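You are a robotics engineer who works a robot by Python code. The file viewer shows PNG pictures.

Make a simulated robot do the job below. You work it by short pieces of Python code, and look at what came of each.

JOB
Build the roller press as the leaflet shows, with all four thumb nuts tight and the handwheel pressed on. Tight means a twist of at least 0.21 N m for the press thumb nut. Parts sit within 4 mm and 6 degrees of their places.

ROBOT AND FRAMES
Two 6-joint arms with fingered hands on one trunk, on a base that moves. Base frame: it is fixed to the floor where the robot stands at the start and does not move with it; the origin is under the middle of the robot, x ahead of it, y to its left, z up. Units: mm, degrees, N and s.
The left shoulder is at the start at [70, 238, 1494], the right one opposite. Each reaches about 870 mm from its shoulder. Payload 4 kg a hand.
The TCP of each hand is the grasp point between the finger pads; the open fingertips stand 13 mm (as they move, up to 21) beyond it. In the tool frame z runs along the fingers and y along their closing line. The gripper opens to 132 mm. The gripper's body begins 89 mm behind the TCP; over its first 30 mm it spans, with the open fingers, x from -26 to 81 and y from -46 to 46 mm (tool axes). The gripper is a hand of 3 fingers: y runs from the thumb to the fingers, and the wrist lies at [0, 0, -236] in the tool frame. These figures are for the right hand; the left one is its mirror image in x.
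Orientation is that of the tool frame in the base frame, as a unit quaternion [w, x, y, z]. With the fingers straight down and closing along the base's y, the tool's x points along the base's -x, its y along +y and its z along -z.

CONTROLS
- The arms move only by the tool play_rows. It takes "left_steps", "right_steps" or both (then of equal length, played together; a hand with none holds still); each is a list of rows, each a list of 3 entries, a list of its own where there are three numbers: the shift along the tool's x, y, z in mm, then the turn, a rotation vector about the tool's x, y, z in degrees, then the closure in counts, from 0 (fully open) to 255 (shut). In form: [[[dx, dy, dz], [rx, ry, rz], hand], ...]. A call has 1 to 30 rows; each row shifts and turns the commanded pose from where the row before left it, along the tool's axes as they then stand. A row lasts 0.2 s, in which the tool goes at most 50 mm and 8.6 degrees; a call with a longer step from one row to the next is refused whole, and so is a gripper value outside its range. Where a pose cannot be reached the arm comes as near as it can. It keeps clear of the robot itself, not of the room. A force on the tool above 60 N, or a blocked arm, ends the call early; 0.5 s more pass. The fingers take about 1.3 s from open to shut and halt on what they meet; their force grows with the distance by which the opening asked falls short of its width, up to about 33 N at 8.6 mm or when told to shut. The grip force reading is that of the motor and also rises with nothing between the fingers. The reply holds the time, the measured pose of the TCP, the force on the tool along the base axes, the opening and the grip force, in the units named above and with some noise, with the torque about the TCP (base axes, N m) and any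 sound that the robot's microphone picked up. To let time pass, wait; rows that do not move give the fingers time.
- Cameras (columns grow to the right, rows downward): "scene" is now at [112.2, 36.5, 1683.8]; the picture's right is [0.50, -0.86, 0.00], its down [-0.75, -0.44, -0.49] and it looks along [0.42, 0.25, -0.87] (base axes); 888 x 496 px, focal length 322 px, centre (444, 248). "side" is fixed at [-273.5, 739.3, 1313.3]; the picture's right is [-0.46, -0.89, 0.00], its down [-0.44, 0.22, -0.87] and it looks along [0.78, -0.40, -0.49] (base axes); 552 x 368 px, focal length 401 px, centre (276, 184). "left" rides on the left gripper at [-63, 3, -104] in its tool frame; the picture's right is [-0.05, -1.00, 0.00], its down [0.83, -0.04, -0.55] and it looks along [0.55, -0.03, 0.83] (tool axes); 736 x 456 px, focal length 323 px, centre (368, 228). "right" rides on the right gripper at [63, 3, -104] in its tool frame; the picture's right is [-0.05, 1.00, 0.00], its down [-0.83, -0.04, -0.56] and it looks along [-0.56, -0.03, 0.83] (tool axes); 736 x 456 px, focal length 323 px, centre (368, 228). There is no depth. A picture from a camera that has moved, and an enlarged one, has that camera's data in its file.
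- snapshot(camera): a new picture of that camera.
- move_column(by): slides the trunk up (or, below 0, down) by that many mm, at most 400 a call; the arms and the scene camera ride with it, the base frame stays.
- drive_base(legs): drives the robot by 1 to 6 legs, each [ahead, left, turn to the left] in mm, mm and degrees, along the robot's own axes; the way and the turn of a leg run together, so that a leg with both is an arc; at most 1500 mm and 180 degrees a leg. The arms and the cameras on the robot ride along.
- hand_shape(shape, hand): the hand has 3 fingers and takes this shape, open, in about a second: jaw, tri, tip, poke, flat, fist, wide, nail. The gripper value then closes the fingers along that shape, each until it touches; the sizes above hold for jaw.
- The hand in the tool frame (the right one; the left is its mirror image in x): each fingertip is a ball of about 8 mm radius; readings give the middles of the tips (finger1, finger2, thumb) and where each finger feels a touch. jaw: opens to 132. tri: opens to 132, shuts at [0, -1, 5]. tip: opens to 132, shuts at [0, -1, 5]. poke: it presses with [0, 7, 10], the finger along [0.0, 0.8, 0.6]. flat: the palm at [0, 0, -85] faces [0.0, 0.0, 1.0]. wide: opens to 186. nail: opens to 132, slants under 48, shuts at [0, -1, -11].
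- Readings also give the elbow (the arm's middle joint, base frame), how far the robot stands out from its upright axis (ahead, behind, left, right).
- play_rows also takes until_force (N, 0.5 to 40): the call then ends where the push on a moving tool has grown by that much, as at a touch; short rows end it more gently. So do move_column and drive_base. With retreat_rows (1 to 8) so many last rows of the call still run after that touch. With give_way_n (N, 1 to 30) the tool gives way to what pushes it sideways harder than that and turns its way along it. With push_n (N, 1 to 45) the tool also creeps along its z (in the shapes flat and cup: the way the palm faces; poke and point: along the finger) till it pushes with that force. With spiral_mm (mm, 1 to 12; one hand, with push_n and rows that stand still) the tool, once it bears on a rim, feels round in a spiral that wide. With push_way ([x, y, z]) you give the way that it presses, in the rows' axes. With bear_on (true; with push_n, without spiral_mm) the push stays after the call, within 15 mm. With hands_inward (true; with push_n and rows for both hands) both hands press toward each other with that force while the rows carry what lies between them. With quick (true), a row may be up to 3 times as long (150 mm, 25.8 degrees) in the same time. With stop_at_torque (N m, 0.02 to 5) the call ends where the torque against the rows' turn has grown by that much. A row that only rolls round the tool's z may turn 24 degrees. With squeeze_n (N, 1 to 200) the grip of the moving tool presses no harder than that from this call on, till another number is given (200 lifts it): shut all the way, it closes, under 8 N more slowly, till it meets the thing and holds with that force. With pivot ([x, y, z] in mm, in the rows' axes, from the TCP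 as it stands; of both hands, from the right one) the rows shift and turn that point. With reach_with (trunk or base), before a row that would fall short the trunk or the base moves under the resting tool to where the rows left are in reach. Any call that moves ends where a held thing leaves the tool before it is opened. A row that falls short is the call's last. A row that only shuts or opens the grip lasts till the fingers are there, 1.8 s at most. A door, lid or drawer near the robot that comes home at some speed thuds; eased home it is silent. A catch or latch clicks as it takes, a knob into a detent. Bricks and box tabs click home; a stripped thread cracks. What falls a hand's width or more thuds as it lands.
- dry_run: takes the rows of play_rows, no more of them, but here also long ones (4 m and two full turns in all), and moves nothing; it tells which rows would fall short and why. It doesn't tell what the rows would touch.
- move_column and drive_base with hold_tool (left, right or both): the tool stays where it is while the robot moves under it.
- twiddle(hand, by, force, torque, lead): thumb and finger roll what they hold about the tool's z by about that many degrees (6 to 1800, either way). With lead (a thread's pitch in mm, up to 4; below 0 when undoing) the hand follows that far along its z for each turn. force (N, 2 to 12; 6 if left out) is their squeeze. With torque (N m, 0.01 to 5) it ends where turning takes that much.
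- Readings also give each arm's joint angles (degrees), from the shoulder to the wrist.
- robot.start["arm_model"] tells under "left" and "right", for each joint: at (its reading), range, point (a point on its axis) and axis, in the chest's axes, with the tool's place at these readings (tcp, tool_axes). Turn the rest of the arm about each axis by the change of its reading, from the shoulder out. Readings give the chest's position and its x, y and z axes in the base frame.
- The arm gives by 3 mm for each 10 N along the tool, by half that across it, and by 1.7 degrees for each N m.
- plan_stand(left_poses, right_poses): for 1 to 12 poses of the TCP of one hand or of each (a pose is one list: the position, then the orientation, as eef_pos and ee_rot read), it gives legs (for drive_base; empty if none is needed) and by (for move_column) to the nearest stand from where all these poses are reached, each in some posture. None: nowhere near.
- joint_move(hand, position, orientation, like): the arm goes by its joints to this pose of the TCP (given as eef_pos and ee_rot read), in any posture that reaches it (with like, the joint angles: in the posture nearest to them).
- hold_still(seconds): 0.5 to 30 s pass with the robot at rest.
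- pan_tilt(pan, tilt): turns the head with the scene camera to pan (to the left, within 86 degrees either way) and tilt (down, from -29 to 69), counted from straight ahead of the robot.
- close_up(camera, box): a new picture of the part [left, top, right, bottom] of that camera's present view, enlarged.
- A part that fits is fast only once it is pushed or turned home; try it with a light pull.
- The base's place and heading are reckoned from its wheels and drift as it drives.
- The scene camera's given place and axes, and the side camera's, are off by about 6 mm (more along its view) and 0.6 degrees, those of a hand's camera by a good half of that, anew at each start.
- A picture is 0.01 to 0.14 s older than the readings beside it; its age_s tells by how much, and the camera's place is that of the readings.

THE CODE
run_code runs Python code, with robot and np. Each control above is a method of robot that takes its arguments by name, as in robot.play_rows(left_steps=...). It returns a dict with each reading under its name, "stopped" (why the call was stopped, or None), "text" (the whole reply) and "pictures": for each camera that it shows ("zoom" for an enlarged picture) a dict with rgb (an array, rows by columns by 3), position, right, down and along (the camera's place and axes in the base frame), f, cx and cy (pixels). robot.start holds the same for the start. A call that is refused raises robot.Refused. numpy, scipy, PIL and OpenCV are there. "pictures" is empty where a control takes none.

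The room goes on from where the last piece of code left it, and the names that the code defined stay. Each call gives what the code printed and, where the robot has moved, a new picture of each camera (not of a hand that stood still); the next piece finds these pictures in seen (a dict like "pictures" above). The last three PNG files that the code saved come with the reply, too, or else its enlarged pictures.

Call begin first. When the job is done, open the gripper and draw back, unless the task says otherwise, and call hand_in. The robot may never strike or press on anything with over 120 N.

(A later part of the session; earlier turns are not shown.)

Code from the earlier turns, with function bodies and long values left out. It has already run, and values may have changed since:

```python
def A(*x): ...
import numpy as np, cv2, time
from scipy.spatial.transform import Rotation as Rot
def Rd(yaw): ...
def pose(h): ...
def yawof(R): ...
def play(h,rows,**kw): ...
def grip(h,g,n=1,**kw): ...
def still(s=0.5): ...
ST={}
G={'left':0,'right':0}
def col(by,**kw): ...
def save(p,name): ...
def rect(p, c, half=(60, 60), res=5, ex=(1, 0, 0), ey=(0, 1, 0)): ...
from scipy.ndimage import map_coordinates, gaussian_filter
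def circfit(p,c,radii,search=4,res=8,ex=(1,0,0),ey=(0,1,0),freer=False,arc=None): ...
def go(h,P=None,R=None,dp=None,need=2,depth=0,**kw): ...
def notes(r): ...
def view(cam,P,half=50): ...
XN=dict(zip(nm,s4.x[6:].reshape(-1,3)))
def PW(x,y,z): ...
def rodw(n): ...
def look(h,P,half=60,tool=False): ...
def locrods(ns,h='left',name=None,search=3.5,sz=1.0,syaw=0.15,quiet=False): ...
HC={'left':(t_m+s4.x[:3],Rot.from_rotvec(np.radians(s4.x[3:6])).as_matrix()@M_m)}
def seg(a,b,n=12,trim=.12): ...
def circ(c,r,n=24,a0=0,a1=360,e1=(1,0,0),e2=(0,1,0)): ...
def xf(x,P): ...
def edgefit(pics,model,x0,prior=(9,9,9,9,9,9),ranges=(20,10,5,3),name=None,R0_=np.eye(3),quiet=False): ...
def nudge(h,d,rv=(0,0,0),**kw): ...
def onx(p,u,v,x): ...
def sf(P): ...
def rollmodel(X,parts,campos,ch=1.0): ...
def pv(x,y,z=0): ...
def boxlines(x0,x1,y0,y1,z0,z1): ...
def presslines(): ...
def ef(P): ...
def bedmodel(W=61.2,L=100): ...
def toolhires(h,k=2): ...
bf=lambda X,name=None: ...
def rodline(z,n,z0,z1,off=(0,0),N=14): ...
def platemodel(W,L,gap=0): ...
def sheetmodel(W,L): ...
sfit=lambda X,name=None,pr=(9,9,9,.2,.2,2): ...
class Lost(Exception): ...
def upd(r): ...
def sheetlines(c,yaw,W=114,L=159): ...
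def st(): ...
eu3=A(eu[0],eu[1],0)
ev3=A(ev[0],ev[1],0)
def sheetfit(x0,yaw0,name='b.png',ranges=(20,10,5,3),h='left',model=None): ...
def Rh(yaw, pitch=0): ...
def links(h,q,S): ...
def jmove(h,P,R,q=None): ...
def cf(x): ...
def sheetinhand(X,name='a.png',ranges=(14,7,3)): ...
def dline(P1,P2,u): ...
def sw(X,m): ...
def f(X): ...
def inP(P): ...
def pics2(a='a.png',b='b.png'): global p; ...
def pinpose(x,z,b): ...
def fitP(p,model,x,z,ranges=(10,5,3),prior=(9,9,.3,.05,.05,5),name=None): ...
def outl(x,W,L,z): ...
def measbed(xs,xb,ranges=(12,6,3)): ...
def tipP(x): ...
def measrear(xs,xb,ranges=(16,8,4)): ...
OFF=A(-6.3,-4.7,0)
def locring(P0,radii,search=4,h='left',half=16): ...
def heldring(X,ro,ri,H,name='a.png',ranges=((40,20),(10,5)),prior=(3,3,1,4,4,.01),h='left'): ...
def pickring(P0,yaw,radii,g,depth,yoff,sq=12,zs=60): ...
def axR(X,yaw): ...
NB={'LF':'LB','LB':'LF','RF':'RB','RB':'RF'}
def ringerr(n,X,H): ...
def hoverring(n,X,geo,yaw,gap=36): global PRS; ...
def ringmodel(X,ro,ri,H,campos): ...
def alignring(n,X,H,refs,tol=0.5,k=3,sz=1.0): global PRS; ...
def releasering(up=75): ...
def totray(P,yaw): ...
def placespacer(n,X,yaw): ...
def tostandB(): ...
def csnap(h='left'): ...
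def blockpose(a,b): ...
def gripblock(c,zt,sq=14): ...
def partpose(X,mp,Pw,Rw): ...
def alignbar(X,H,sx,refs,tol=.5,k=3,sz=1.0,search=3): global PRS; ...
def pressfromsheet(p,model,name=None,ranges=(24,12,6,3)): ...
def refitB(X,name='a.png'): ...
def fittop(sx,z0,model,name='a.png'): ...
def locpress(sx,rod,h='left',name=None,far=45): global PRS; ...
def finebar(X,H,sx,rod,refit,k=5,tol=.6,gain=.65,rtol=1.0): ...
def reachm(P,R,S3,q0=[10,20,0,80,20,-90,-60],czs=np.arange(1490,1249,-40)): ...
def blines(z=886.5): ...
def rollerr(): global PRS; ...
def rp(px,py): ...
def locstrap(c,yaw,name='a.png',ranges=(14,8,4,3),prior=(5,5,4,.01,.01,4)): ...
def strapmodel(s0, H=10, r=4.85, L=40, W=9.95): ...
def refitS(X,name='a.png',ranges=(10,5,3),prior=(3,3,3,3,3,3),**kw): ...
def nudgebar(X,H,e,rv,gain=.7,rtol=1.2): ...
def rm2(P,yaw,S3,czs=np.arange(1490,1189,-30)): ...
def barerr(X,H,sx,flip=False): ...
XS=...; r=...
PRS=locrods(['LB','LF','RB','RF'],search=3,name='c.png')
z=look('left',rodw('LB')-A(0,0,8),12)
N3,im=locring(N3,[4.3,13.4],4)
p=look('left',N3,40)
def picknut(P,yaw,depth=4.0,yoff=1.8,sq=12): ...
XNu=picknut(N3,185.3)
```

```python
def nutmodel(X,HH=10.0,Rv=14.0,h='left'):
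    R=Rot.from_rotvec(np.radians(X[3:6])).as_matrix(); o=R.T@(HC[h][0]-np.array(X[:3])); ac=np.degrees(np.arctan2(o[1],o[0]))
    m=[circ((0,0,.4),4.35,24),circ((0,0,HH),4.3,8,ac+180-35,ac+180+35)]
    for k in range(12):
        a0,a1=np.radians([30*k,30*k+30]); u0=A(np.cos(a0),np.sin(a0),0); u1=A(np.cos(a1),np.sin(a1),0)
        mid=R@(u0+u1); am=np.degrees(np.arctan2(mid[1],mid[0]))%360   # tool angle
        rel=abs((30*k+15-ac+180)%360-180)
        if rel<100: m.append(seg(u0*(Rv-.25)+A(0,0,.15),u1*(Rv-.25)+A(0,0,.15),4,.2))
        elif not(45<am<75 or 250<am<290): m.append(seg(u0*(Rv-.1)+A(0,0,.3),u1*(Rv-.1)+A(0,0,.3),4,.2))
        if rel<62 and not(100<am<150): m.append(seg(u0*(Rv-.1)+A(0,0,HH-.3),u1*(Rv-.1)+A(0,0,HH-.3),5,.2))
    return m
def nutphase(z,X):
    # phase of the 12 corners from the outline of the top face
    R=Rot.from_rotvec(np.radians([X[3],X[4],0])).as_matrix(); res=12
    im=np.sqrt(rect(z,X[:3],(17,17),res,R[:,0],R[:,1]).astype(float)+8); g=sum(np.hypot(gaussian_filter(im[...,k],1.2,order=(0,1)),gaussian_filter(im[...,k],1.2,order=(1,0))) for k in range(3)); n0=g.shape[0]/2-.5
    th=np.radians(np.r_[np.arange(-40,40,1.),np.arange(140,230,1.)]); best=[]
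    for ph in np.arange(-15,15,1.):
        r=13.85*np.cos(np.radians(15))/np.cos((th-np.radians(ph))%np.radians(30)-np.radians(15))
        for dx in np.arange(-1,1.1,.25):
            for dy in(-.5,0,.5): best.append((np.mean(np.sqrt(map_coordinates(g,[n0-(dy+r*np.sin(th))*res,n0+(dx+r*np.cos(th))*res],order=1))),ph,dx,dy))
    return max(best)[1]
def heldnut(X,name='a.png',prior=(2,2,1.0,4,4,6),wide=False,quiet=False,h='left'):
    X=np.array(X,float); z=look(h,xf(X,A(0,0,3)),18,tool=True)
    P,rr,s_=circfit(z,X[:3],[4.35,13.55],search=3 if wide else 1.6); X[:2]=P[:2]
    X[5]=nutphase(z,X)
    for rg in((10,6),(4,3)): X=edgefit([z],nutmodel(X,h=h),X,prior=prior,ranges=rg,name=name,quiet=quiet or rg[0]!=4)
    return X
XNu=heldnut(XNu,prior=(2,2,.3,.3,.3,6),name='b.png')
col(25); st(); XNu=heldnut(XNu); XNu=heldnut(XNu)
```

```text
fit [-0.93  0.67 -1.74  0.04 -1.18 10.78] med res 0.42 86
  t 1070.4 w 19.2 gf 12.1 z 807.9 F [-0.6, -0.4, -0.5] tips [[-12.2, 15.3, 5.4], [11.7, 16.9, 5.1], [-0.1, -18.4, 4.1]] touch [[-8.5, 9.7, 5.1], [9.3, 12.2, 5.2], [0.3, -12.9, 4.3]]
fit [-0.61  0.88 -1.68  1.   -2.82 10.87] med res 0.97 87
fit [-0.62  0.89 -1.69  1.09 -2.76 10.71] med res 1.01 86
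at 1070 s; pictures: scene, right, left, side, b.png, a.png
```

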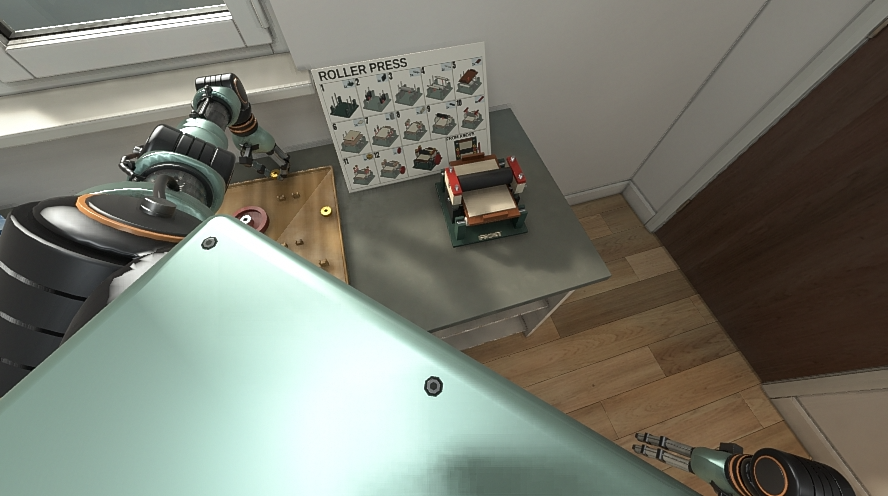

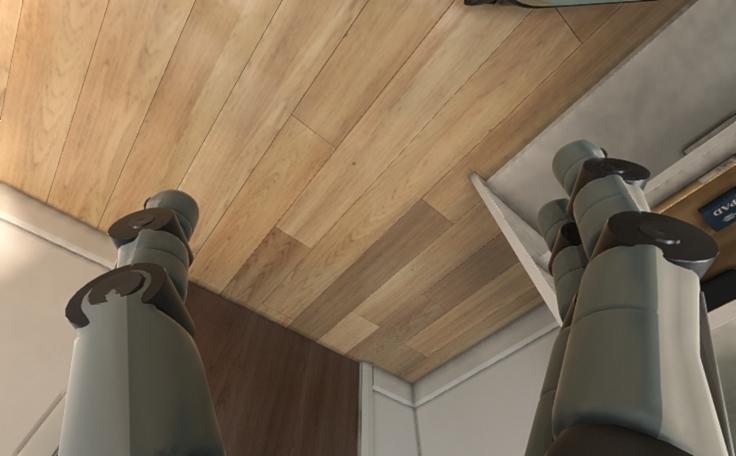

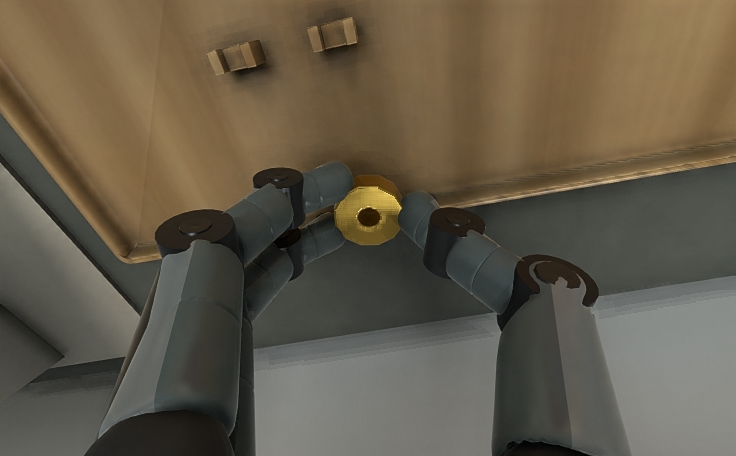

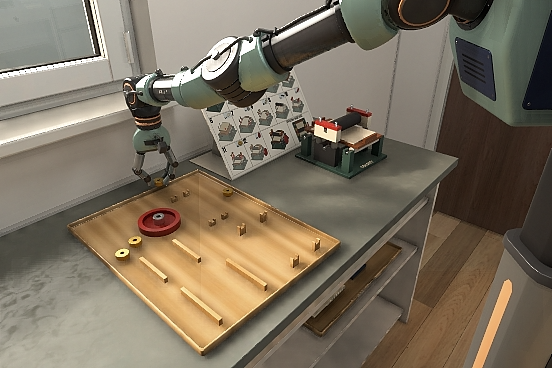

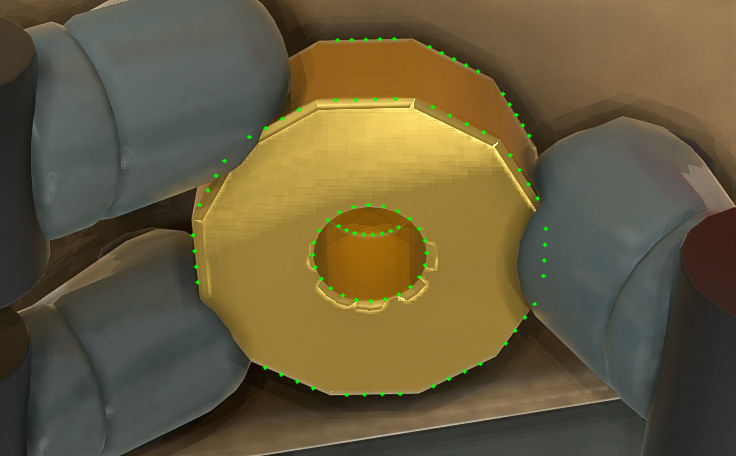

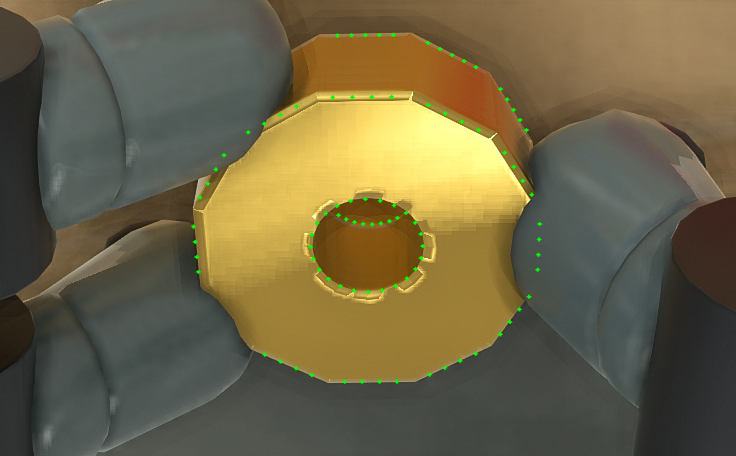

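```python
def nutmodel(X,HH=10.25,Rv=14.15,h='left'):
    R=Rot.from_rotvec(np.radians(X[3:6])).as_matrix(); o=R.T@(HC[h][0]-np.array(X[:3])); ac=np.degrees(np.arctan2(o[1],o[0]))
    m=[circ((0,0,.4),4.38,24),circ((0,0,HH),4.3,8,ac+180-35,ac+180+35)]
    for k in range(12):
        a0,a1=np.radians([30*k,30*k+30]); u0=A(np.cos(a0),np.sin(a0),0); u1=A(np.cos(a1),np.sin(a1),0)
        rel=abs((30*k+15-ac+180)%360-180)
        qs=[seg(u0*(Rv-.25)+A(0,0,.15),u1*(Rv-.25)+A(0,0,.15),5,.15) if rel<100 else seg(u0*(Rv-.1)+A(0,0,.3),u1*(Rv-.1)+A(0,0,.3),5,.15)]
        for q in qs:
            w=q[:,:3]@R.T; am=np.degrees(np.arctan2(w[:,1],w[:,0]))%360
            m.append(q[~(((am>35)&(am<75))|((am>112)&(am<142))|((am>255)&(am<305)))])
        if rel<75:
            q=seg(u0*(Rv-.1)+A(0,0,HH-.3),u1*(Rv-.1)+A(0,0,HH-.3),6,.15); w=q[:,:3]@R.T; am=np.degrees(np.arctan2(w[:,1],w[:,0]))%360
            m.append(q[(am>158)&(am<245)])
    return m
XNu=heldnut(XNu); print(XNu)
col(40); go('left',[590,480,870],Rd(260),quiet=True); go('left',PW(-200,-10,950),Rd(340),quiet=True)
XNu=heldnut(XNu); st()
def overnut(n,X,yaw,gap=36):
    global PRS
    Rt=Rd(yaw); T=rodw(n)+A(0,0,gap)-Rt@xf(X,A(0,0,15))
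    go('left',T+A(0,0,3),Rt,quiet=True); go('left',T,Rt,step=10)
    X=heldnut(X,name='b.png'); PRS=locrods([n,NB[n]],search=4,name='c.png'); print(ST['chest position'],ST['left_joint angles'])
    return X
XNu=overnut('LF',XNu,378); e=ringerr('LF',XNu,15)
```

```text
fit [ 0.21  0.9  -0.39  1.91 -2.74  9.94] med res 1.08 90
[ 0.21  0.9  -0.39  1.91 -2.74  9.94]
  trunk -> 1460 margin 15
fit [ 0.88  1.07  0.82  2.55 -2.77 10.57] med res 0.88 90
  t 1081.0 w 18.5 gf 12.2 z 947.6 F [-0.5, 0.0, -0.9] tips [[-12.4, 14.6, 5.5], [11.7, 16.9, 5.1], [-0.1, -18.4, 4.1]] touch [[-7.7, 9.9, 5.9], [9.0, 12.0, 5.5], [1.3, -11.9, 4.2]]
left t 1083.4 p [587.4 108.1 959.5] yaw 18.1 z [-0.01  0.   -1.  ] F [0.2, -0.2, -0.7] T [-0.02, 0.03, -0.04] w 18.5 gf 11.9 stop None
fit [ 0.18  0.9  -0.13  1.45  1.11 12.27] med res 0.48 90
press [637.66  41.63 908.45  17.71] shift [ 1.46 -2.47 -0.29 -0.05] res [ 0.2  0.1 -0.2 -0.1 -0.3 -0.4]
[0.4, 118.5, 1460.9] [21.8, 1.2, 0.0, 77.8, 1.2, -99.8, 133.7]
  err [  0.9   -2.05 -36.19] axis [-0.02 -0.03 -1.  ]
at 1083 s; pictures: scene, right, left, side, a.png, b.png, c.png
```

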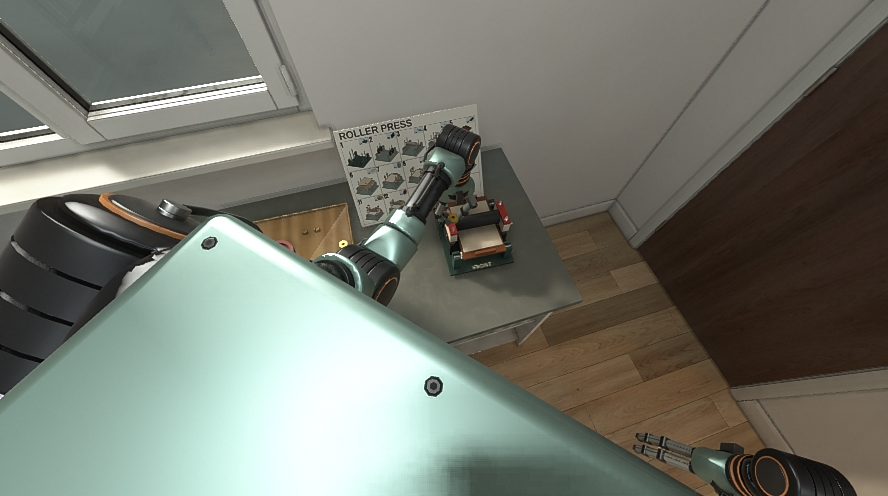

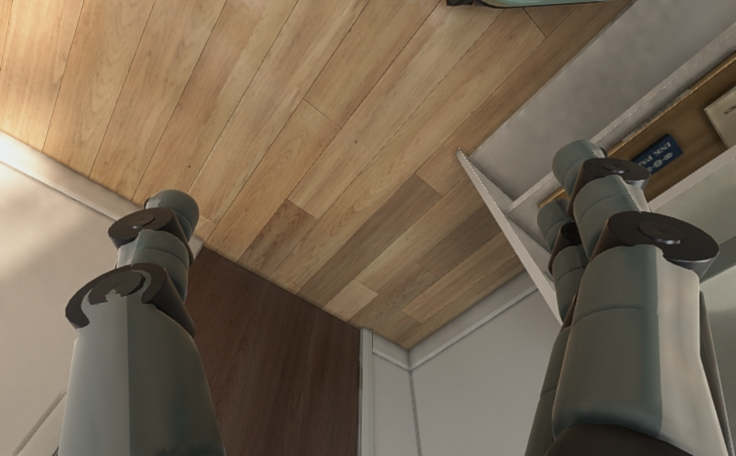

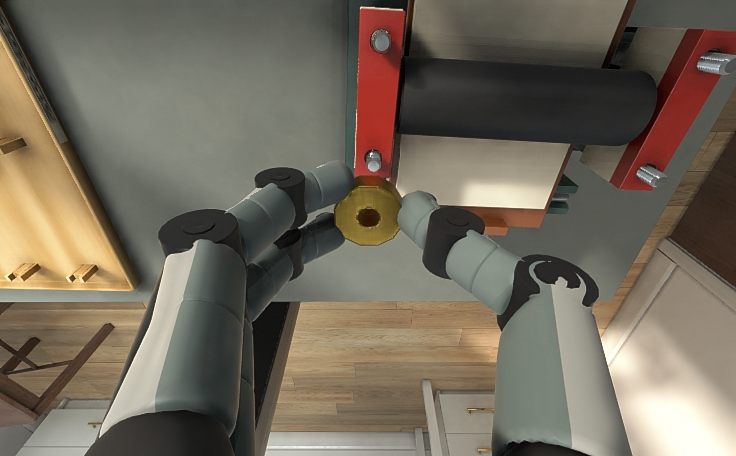

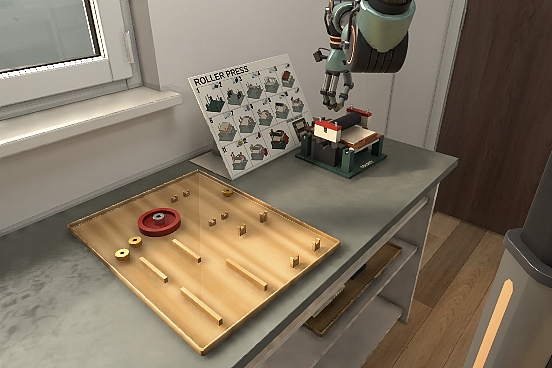

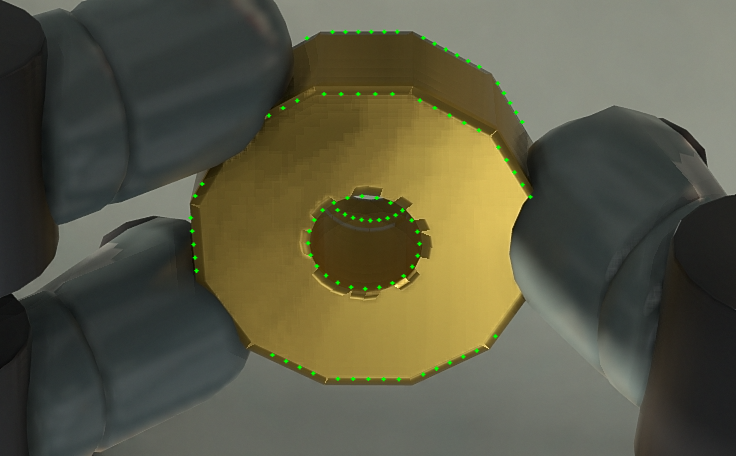

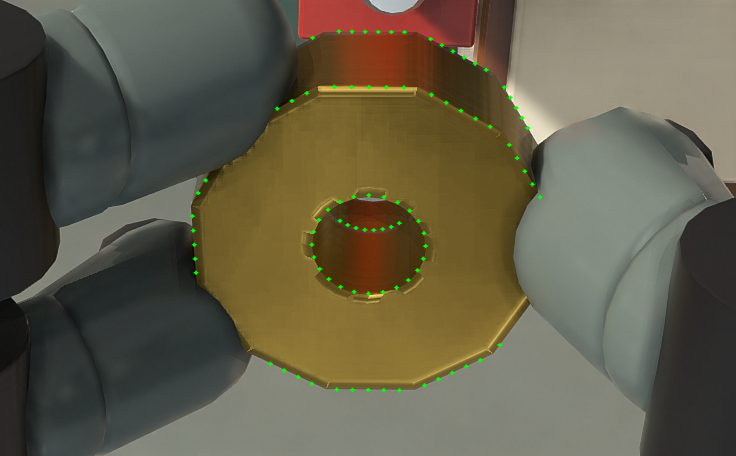

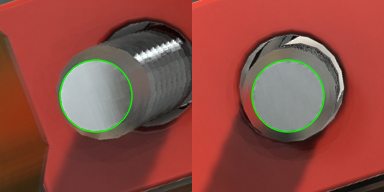

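```python
def nutmodel(X,HH=10.25,Rv=14.15,h='left'):
    R=Rot.from_rotvec(np.radians(X[3:6])).as_matrix(); o=R.T@(HC[h][0]-np.array(X[:3])); ac=np.degrees(np.arctan2(o[1],o[0]))
    m=[circ((0,0,.4),4.38,24)]
    for k in range(12):
        a0,a1=np.radians([30*k,30*k+30]); u0=A(np.cos(a0),np.sin(a0),0); u1=A(np.cos(a1),np.sin(a1),0)
        rel=abs((30*k+15-ac+180)%360-180)
        if rel>85:
            q=seg(u0*(Rv-.1)+A(0,0,.3),u1*(Rv-.1)+A(0,0,.3),5,.15); w=q[:,:3]@R.T; am=np.degrees(np.arctan2(w[:,1],w[:,0]))%360
            m.append(q[~(((am>35)&(am<75))|((am>112)&(am<142))|((am>255)&(am<305)))])
        if rel<75:
            q=seg(u0*(Rv-.1)+A(0,0,HH-.3),u1*(Rv-.1)+A(0,0,HH-.3),6,.15); w=q[:,:3]@R.T; am=np.degrees(np.arctan2(w[:,1],w[:,0]))%360
            m.append(q[(am>158)&(am<245)])
    return m
HN=14.5
def alignnut(n,X,refs,tol=.5,k=4,sz=.5,gain=.7):
    global PRS
    for i in range(k+1):
        PRS=locrods(refs,search=3,quiet=True,sz=sz,name='c.png'); e=ringerr(n,X,HN)
        if np.hypot(e[0],e[1])<tol or i==k: return e
        nudge('left',A(e[0],e[1],0)*(gain if np.hypot(e[0],e[1])<2 else .85))
XNu=heldnut(XNu,prior=(2,2,.5,3,3,6))
e=alignnut('LF',XNu,['LF','LB'],tol=.9,k=2)
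r=col(e[2]+3,until_force=3); XNu=heldnut(XNu,prior=(2,2,.5,3,3,6))
e=alignnut('LF',XNu,['LB'],sz=.1); st(); save(view('side',rodw('LF'),30),'b.png')
```

```text
fit [ 0.53  0.86  0.13  1.59 -0.3  12.18] med res 0.27 62
  err [  0.82  -1.95 -36.54] axis [ 0.01 -0.02 -1.  ]
  err [ -0.87  -0.92 -37.13] axis [ 0.01 -0.02 -1.  ]
  err [ -0.87  -0.3  -36.75] axis [ 0.01 -0.02 -1.  ]
fit [ 0.54  0.5  -0.1  -0.35 -1.31 11.94] med res 0.29 61
  err [-0.73 -0.01 -2.98] axis [ 0.02  0.01 -1.  ]
  err [ 0.1   0.21 -2.08] axis [ 0.02  0.01 -1.  ]
  t 1087.7 w 18.9 gf 11.4 z 925.0 F [0.2, 0.5, -1.1] tips [[-11.4, 15.0, 5.2], [11.7, 16.9, 5.1], [-0.1, -18.4, 4.1]] touch [[-8.9, 10.7, 5.0], [8.8, 11.7, 5.0], [0.6, -12.9, 4.4]]
at 1088 s; pictures: scene, right, left, side, a.png, c.png, b.png
```

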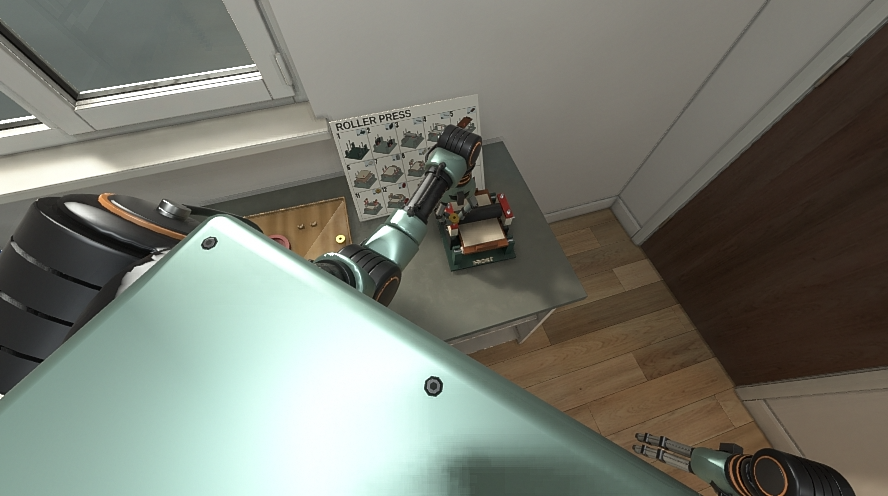

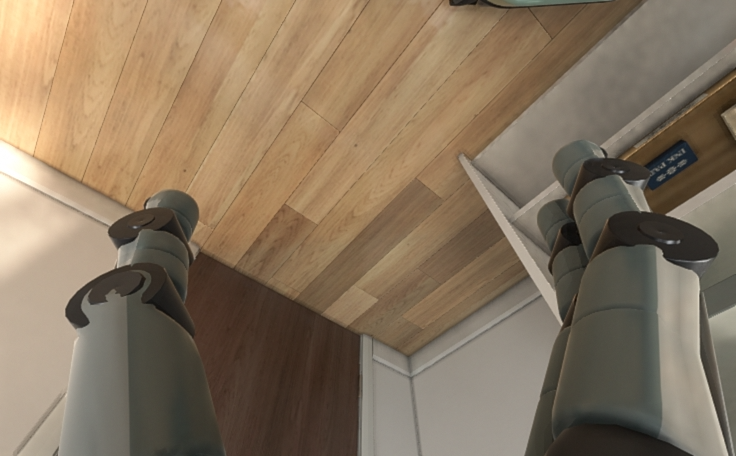

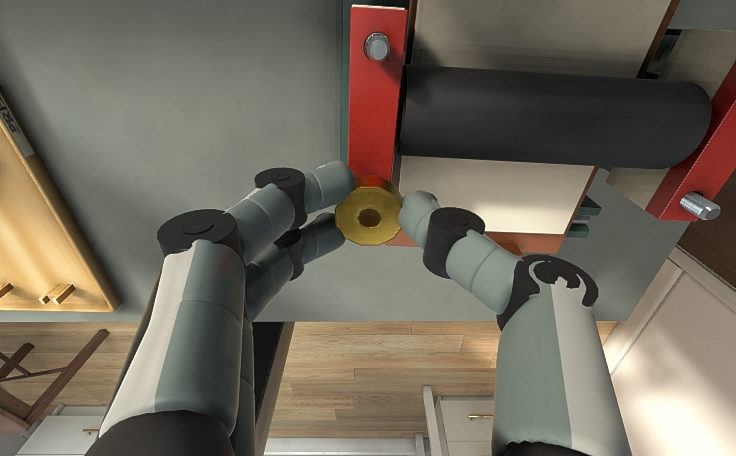

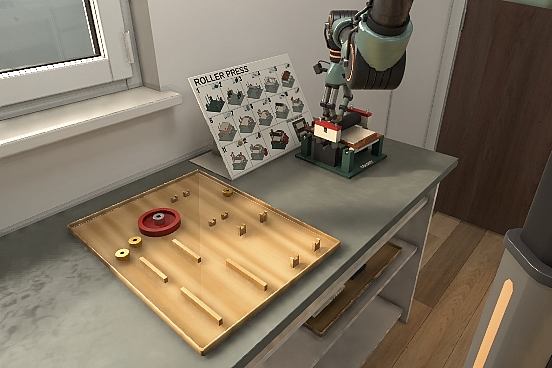

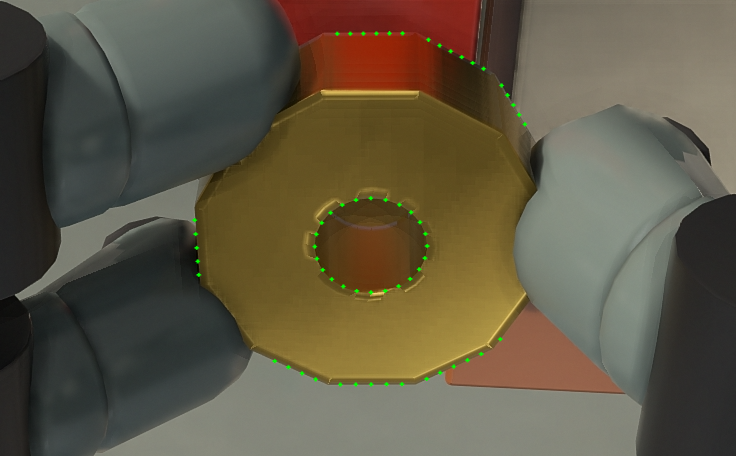

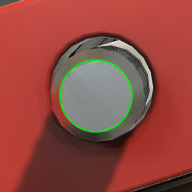

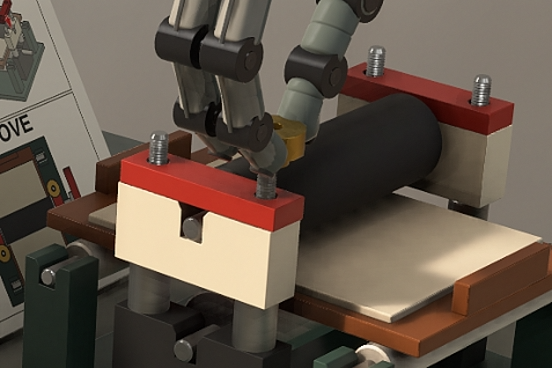

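```python
r=col(-9,until_force=2.5); st(); XNu=heldnut(XNu,prior=(2,2,.5,3,3,6)); PRS=locrods(['LB'],search=3,quiet=True,sz=.1); e=ringerr('LF',XNu,HN); print(r['text'])
save(view('side',rodw('LF'),30),'b.png')
```

```text
t 1088.9 w 18.8 gf 12.0 z 917.4 F [-0.5, 0.2, -1.3] tips [[-11.4, 15.0, 5.2], [11.7, 16.9, 5.1], [-0.1, -18.4, 4.1]] touch [[-8.7, 10.1, 5.4], [9.3, 11.9, 4.6], [0.7, -12.6, 4.1]]
fit [ 0.33  0.34  0.12 -2.06 -1.82 13.46] med res 0.50 62
  err [-0.29 -0.77  5.73] axis [ 0.02  0.04 -1.  ]
t: 1088.9
left_eef_pos: [588.2, 108.5, 917.4]
left_ee_rot: [-0.002, -0.157, 0.988, 0.002]
left_wrist_force: [-0.5, 0.2, -1.3]
left_ft_torque: [-0.01, 0.03, 0.0]
left_width: 18.8
left_grip_force: 12.0
left_shape: jaw
left_fingertips: [[-11.4, 15.0, 5.2], [11.7, 16.9, 5.1], [-0.1, -18.4, 4.1]]
left_touch: [[-8.7, 10.1, 5.4], [9.3, 11.9, 4.6], [0.7, -12.6, 4.1]]
left_joint angles: [22.1, 1.0, 0.0, 77.0, 1.0, -99.3, 133.7]
left_elbow: [301.0, 242.7, 1133.0]
right_eef_pos: [81.2, -361.2, 865.0]
right_ee_rot: [-0.001, 0.223, 0.975, 0.0]
right_wrist_force: [-0.5, -1.0, -0.1]
right_ft_torque: [-0.02, 0.01, 0.01]
right_width: 132.1
right_grip_force: 0.0
right_shape: jaw
right_fingertips: [[11.8, 73.6, 4.8], [-11.5, 73.9, 4.7], [0.6, -74.8, 3.9]]
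right_joint angles: [-28.1, 41.5, 0.0, 110.3, 36.7, -77.7, -76.4]
right_elbow: [-210.3, -275.1, 1194.2]
trunk travel left (down, up): [-863.0, 77.0]
robot x, y, heading: [-1.5, 120.2, -25.8]
stands out: [603.0, 267.0, 315.0, 525.0]
chest position: [0.6, 118.0, 1418.8]
chest axes: [[0.9, -0.4359, -0.002], [0.4359, 0.9, 0.0006], [0.0015, -0.0014, 1.0]]
head pan, tilt: [30.2, 60.7]
at 1089 s; pictures: scene, right, left, side, a.png, b.png
```

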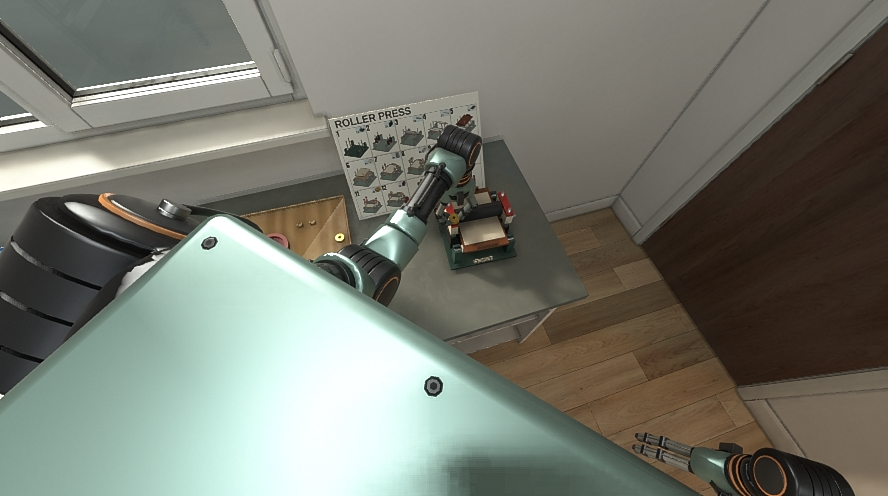

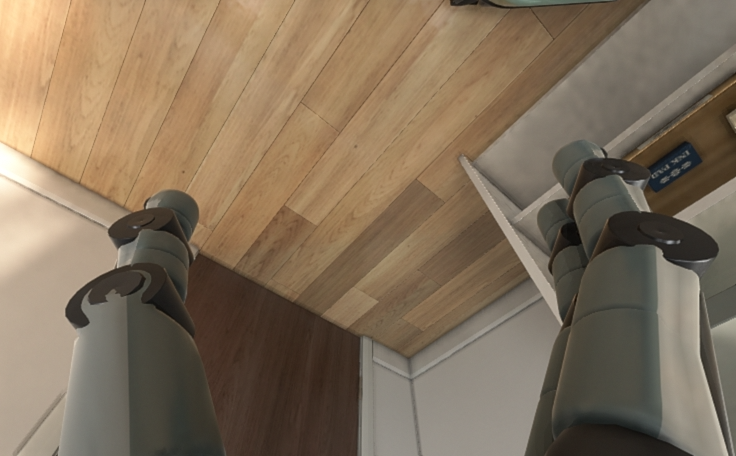

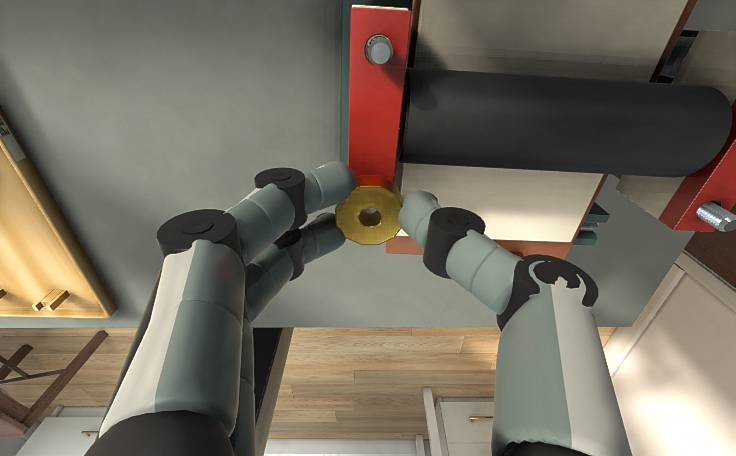

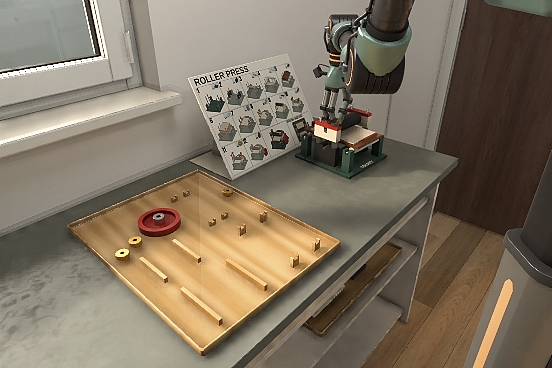

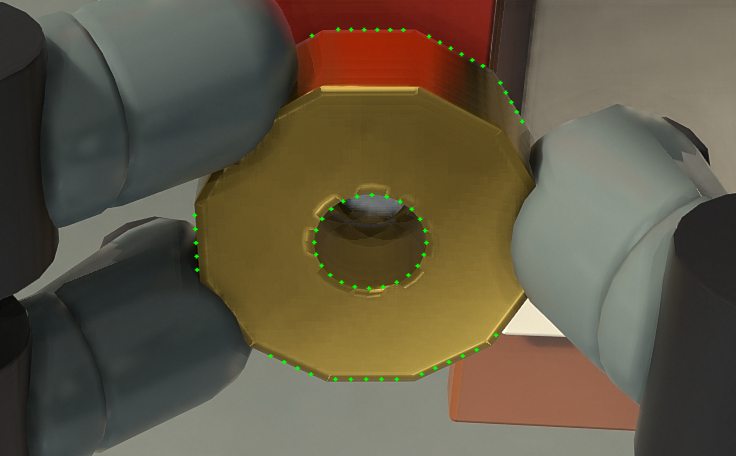

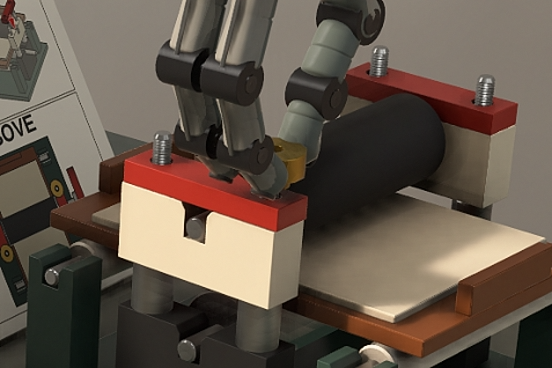

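```python
r=col(-6,until_force=2.5); st(); XNu=heldnut(XNu,prior=(2,2,.5,3,3,6)); PRS=locrods(['LB'],search=3,quiet=True,sz=.1); e=ringerr('LF',XNu,HN)
save(view('side',rodw('LF'),30),'b.png')
```

```text
>> stopped: the force on the tool changed by as much as was asked; the commanded pose is now the measured one
  t 1089.8 w 18.7 gf 12.1 z 917.1 F [-0.7, 0.3, -0.2] tips [[-11.4, 15.0, 5.2], [11.7, 16.9, 5.1], [-0.1, -18.4, 4.1]] touch [[-8.2, 10.2, 5.1], [8.6, 12.2, 5.4], [0.3, -13.6, 3.7]]
fit [ 0.52  0.42 -0.49 -1.78 -1.64 13.07] med res 0.51 62
  err [-0.43 -0.68  5.42] axis [ 0.02  0.04 -1.  ]
at 1090 s; pictures: scene, side, a.png, b.png
```

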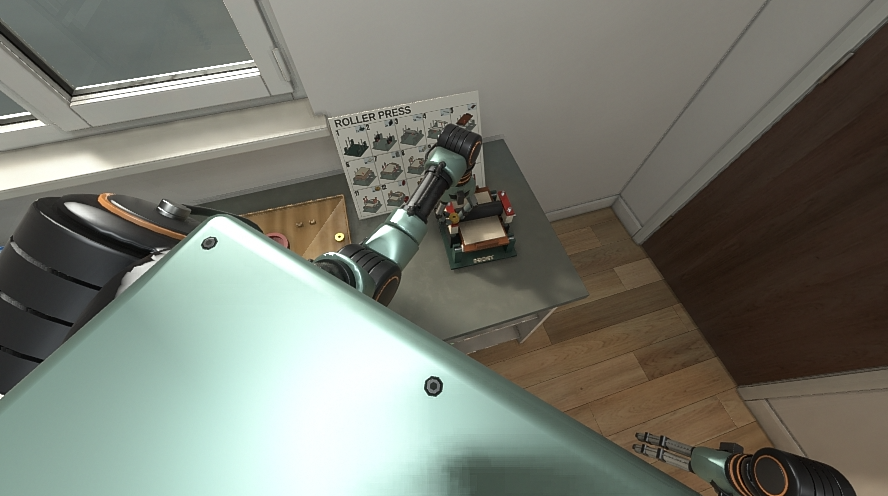

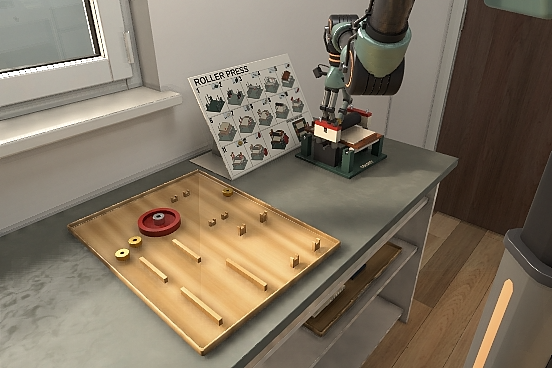

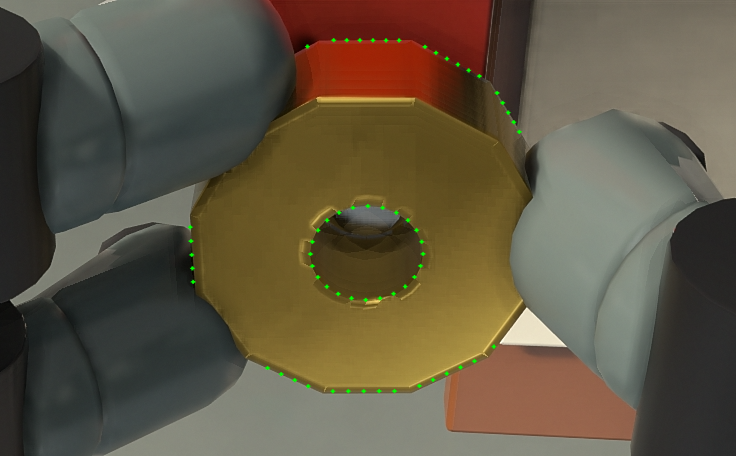

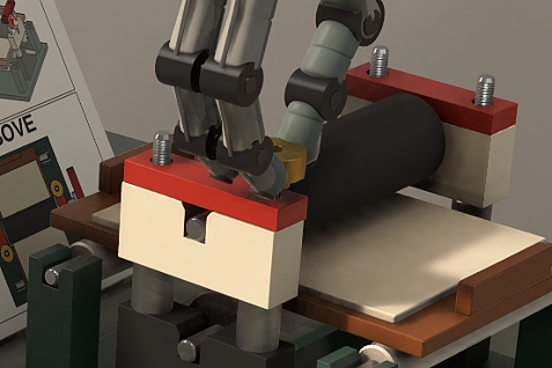

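```python
def turn(deg,step=12,piv=None,lead=0,h='left',**kw):
    n=int(np.ceil(abs(deg)/step)); rows=[[[0,0,float(lead*deg/n/360)],[0,0,float(deg/n)],G[h]]]*n
    if piv is not None: kw['pivot']=[float(x) for x in piv]
    r=play(h,rows,**kw); notes(r); t,R=pose(h)
    print('  turn t',ST['t'],'P',inP(t).round(1),'yaw %.0f'%(yawof(R)%360),'J7',ST[h+'_joint angles'][6],'F',ST[h+'_wrist_force'],'T',ST[h+'_ft_torque'],'w',ST[h+'_width'],'stop',r['stopped'])
    return r
r=turn(120,piv=(.3,.4,0),push_n=2.5,stop_at_torque=0.12); st()
XNu=heldnut(XNu,prior=(2,2,.5,3,3,6)); save(view('side',rodw('LF'),30),'b.png')
```

```text
turn t 1092.3 P [-75.3 -30.7 916.3] yaw 258 J7 13.6 F [-0.8, -2.3, 3.2] T [0.01, 0.0, 0.03] w 18.8 stop None
  t 1092.3 w 18.8 gf 11.8 z 915.6 F [-0.8, -2.3, 3.2] tips [[-11.4, 15.0, 5.2], [11.7, 16.9, 5.1], [-0.1, -18.4, 4.1]] touch [[-8.2, 8.8, 5.1], [9.8, 11.8, 5.3], [0.5, -13.6, 3.9]]
fit [ 0.11  0.33 -0.75 -0.78 -0.84 11.34] med res 0.47 61
at 1092 s; pictures: scene, left, side, a.png, b.png
```

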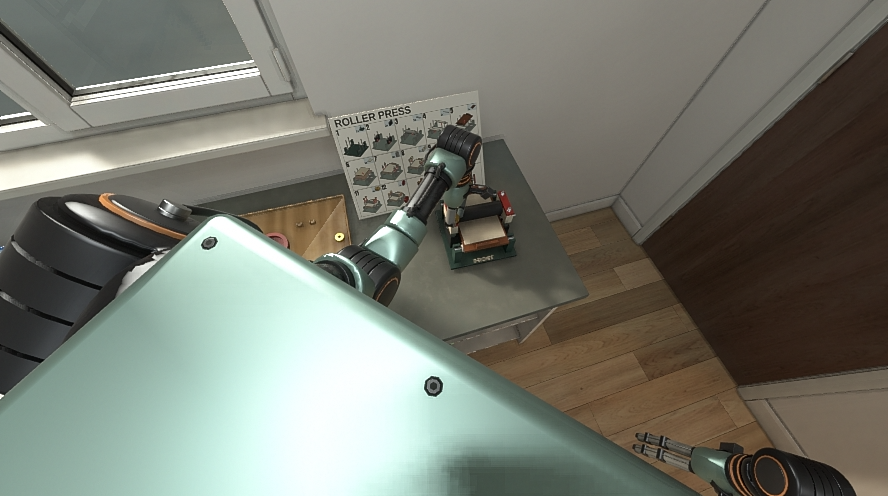

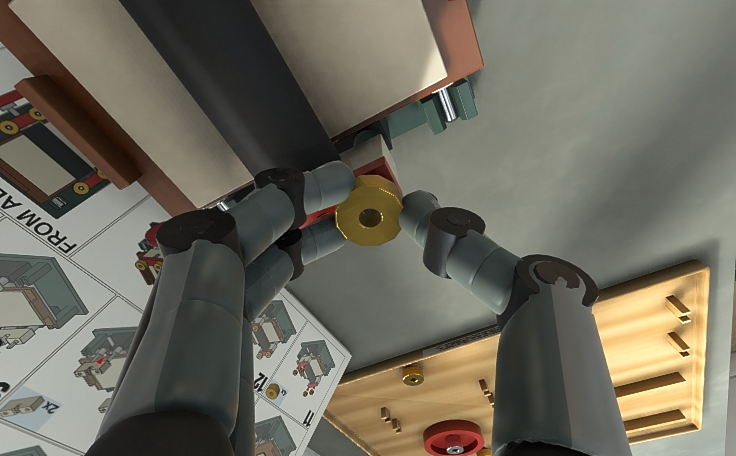

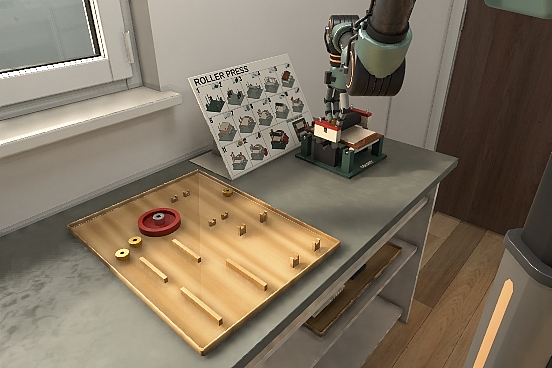

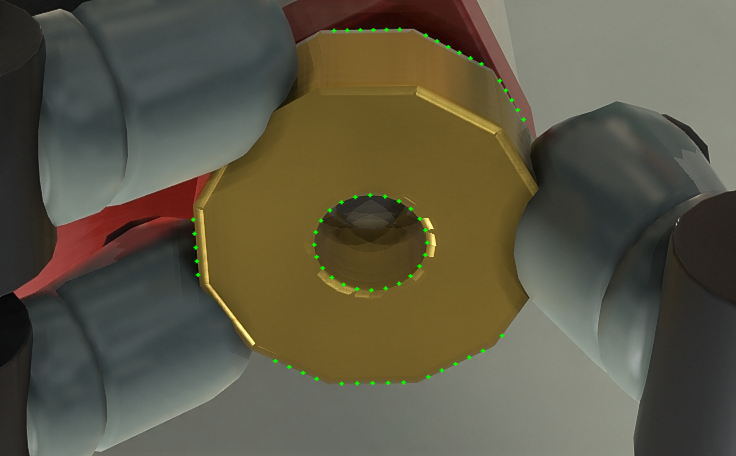

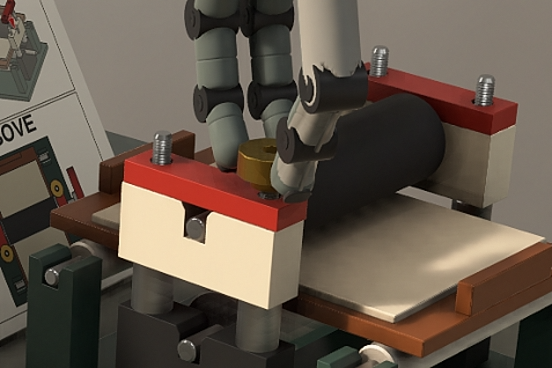

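```python
r=turn(172,step=15,piv=(.2,.35,0),push_n=2.5,stop_at_torque=0.12); st()
XNu=heldnut(XNu,prior=(2,2,.5,3,3,6)); im1=view('side',rodw('LF'),20)['rgb']
r=col(4,until_force=5); st(); XNu=heldnut(XNu,prior=(2,2,.5,3,3,6)); im2=view('side',rodw('LF'),20)['rgb']
save(np.hstack([im1,im2]),'b.png')
```

```text
turn t 1095.1 P [-75.8 -29.4 916.2] yaw 86 J7 -158.4 F [-2.1, 2.7, 2.0] T [0.0, 0.04, 0.02] w 18.3 stop None
  t 1095.1 w 18.3 gf 11.8 z 915.5 F [-2.1, 2.7, 2.0] tips [[-12.4, 14.6, 6.0], [11.7, 16.9, 5.1], [-0.1, -18.4, 4.1]] touch [[-8.9, 10.3, 5.8], [9.2, 12.1, 4.5], [1.7, -11.6, 4.3]]
fit [ 0.09  0.88 -0.54 -0.01 -0.73 11.46] med res 0.45 61
  >> stopped: the force on the tool changed by as much as was asked; the commanded pose is now the measured one
  t 1096.3 w 17.7 gf 12.4 z 916.5 F [1.2, 0.9, -2.9] tips [[-12.4, 14.6, 6.0], [11.7, 16.9, 5.1], [-0.1, -18.4, 4.1]] touch [[-8.0, 10.0, 6.7], [9.1, 12.1, 4.7], [1.3, -12.2, 4.5]]
fit [ 0.2   0.86  0.12 -0.22 -0.89 12.16] med res 0.42 62
at 1096 s; pictures: scene, right, left, side, a.png, b.png
```

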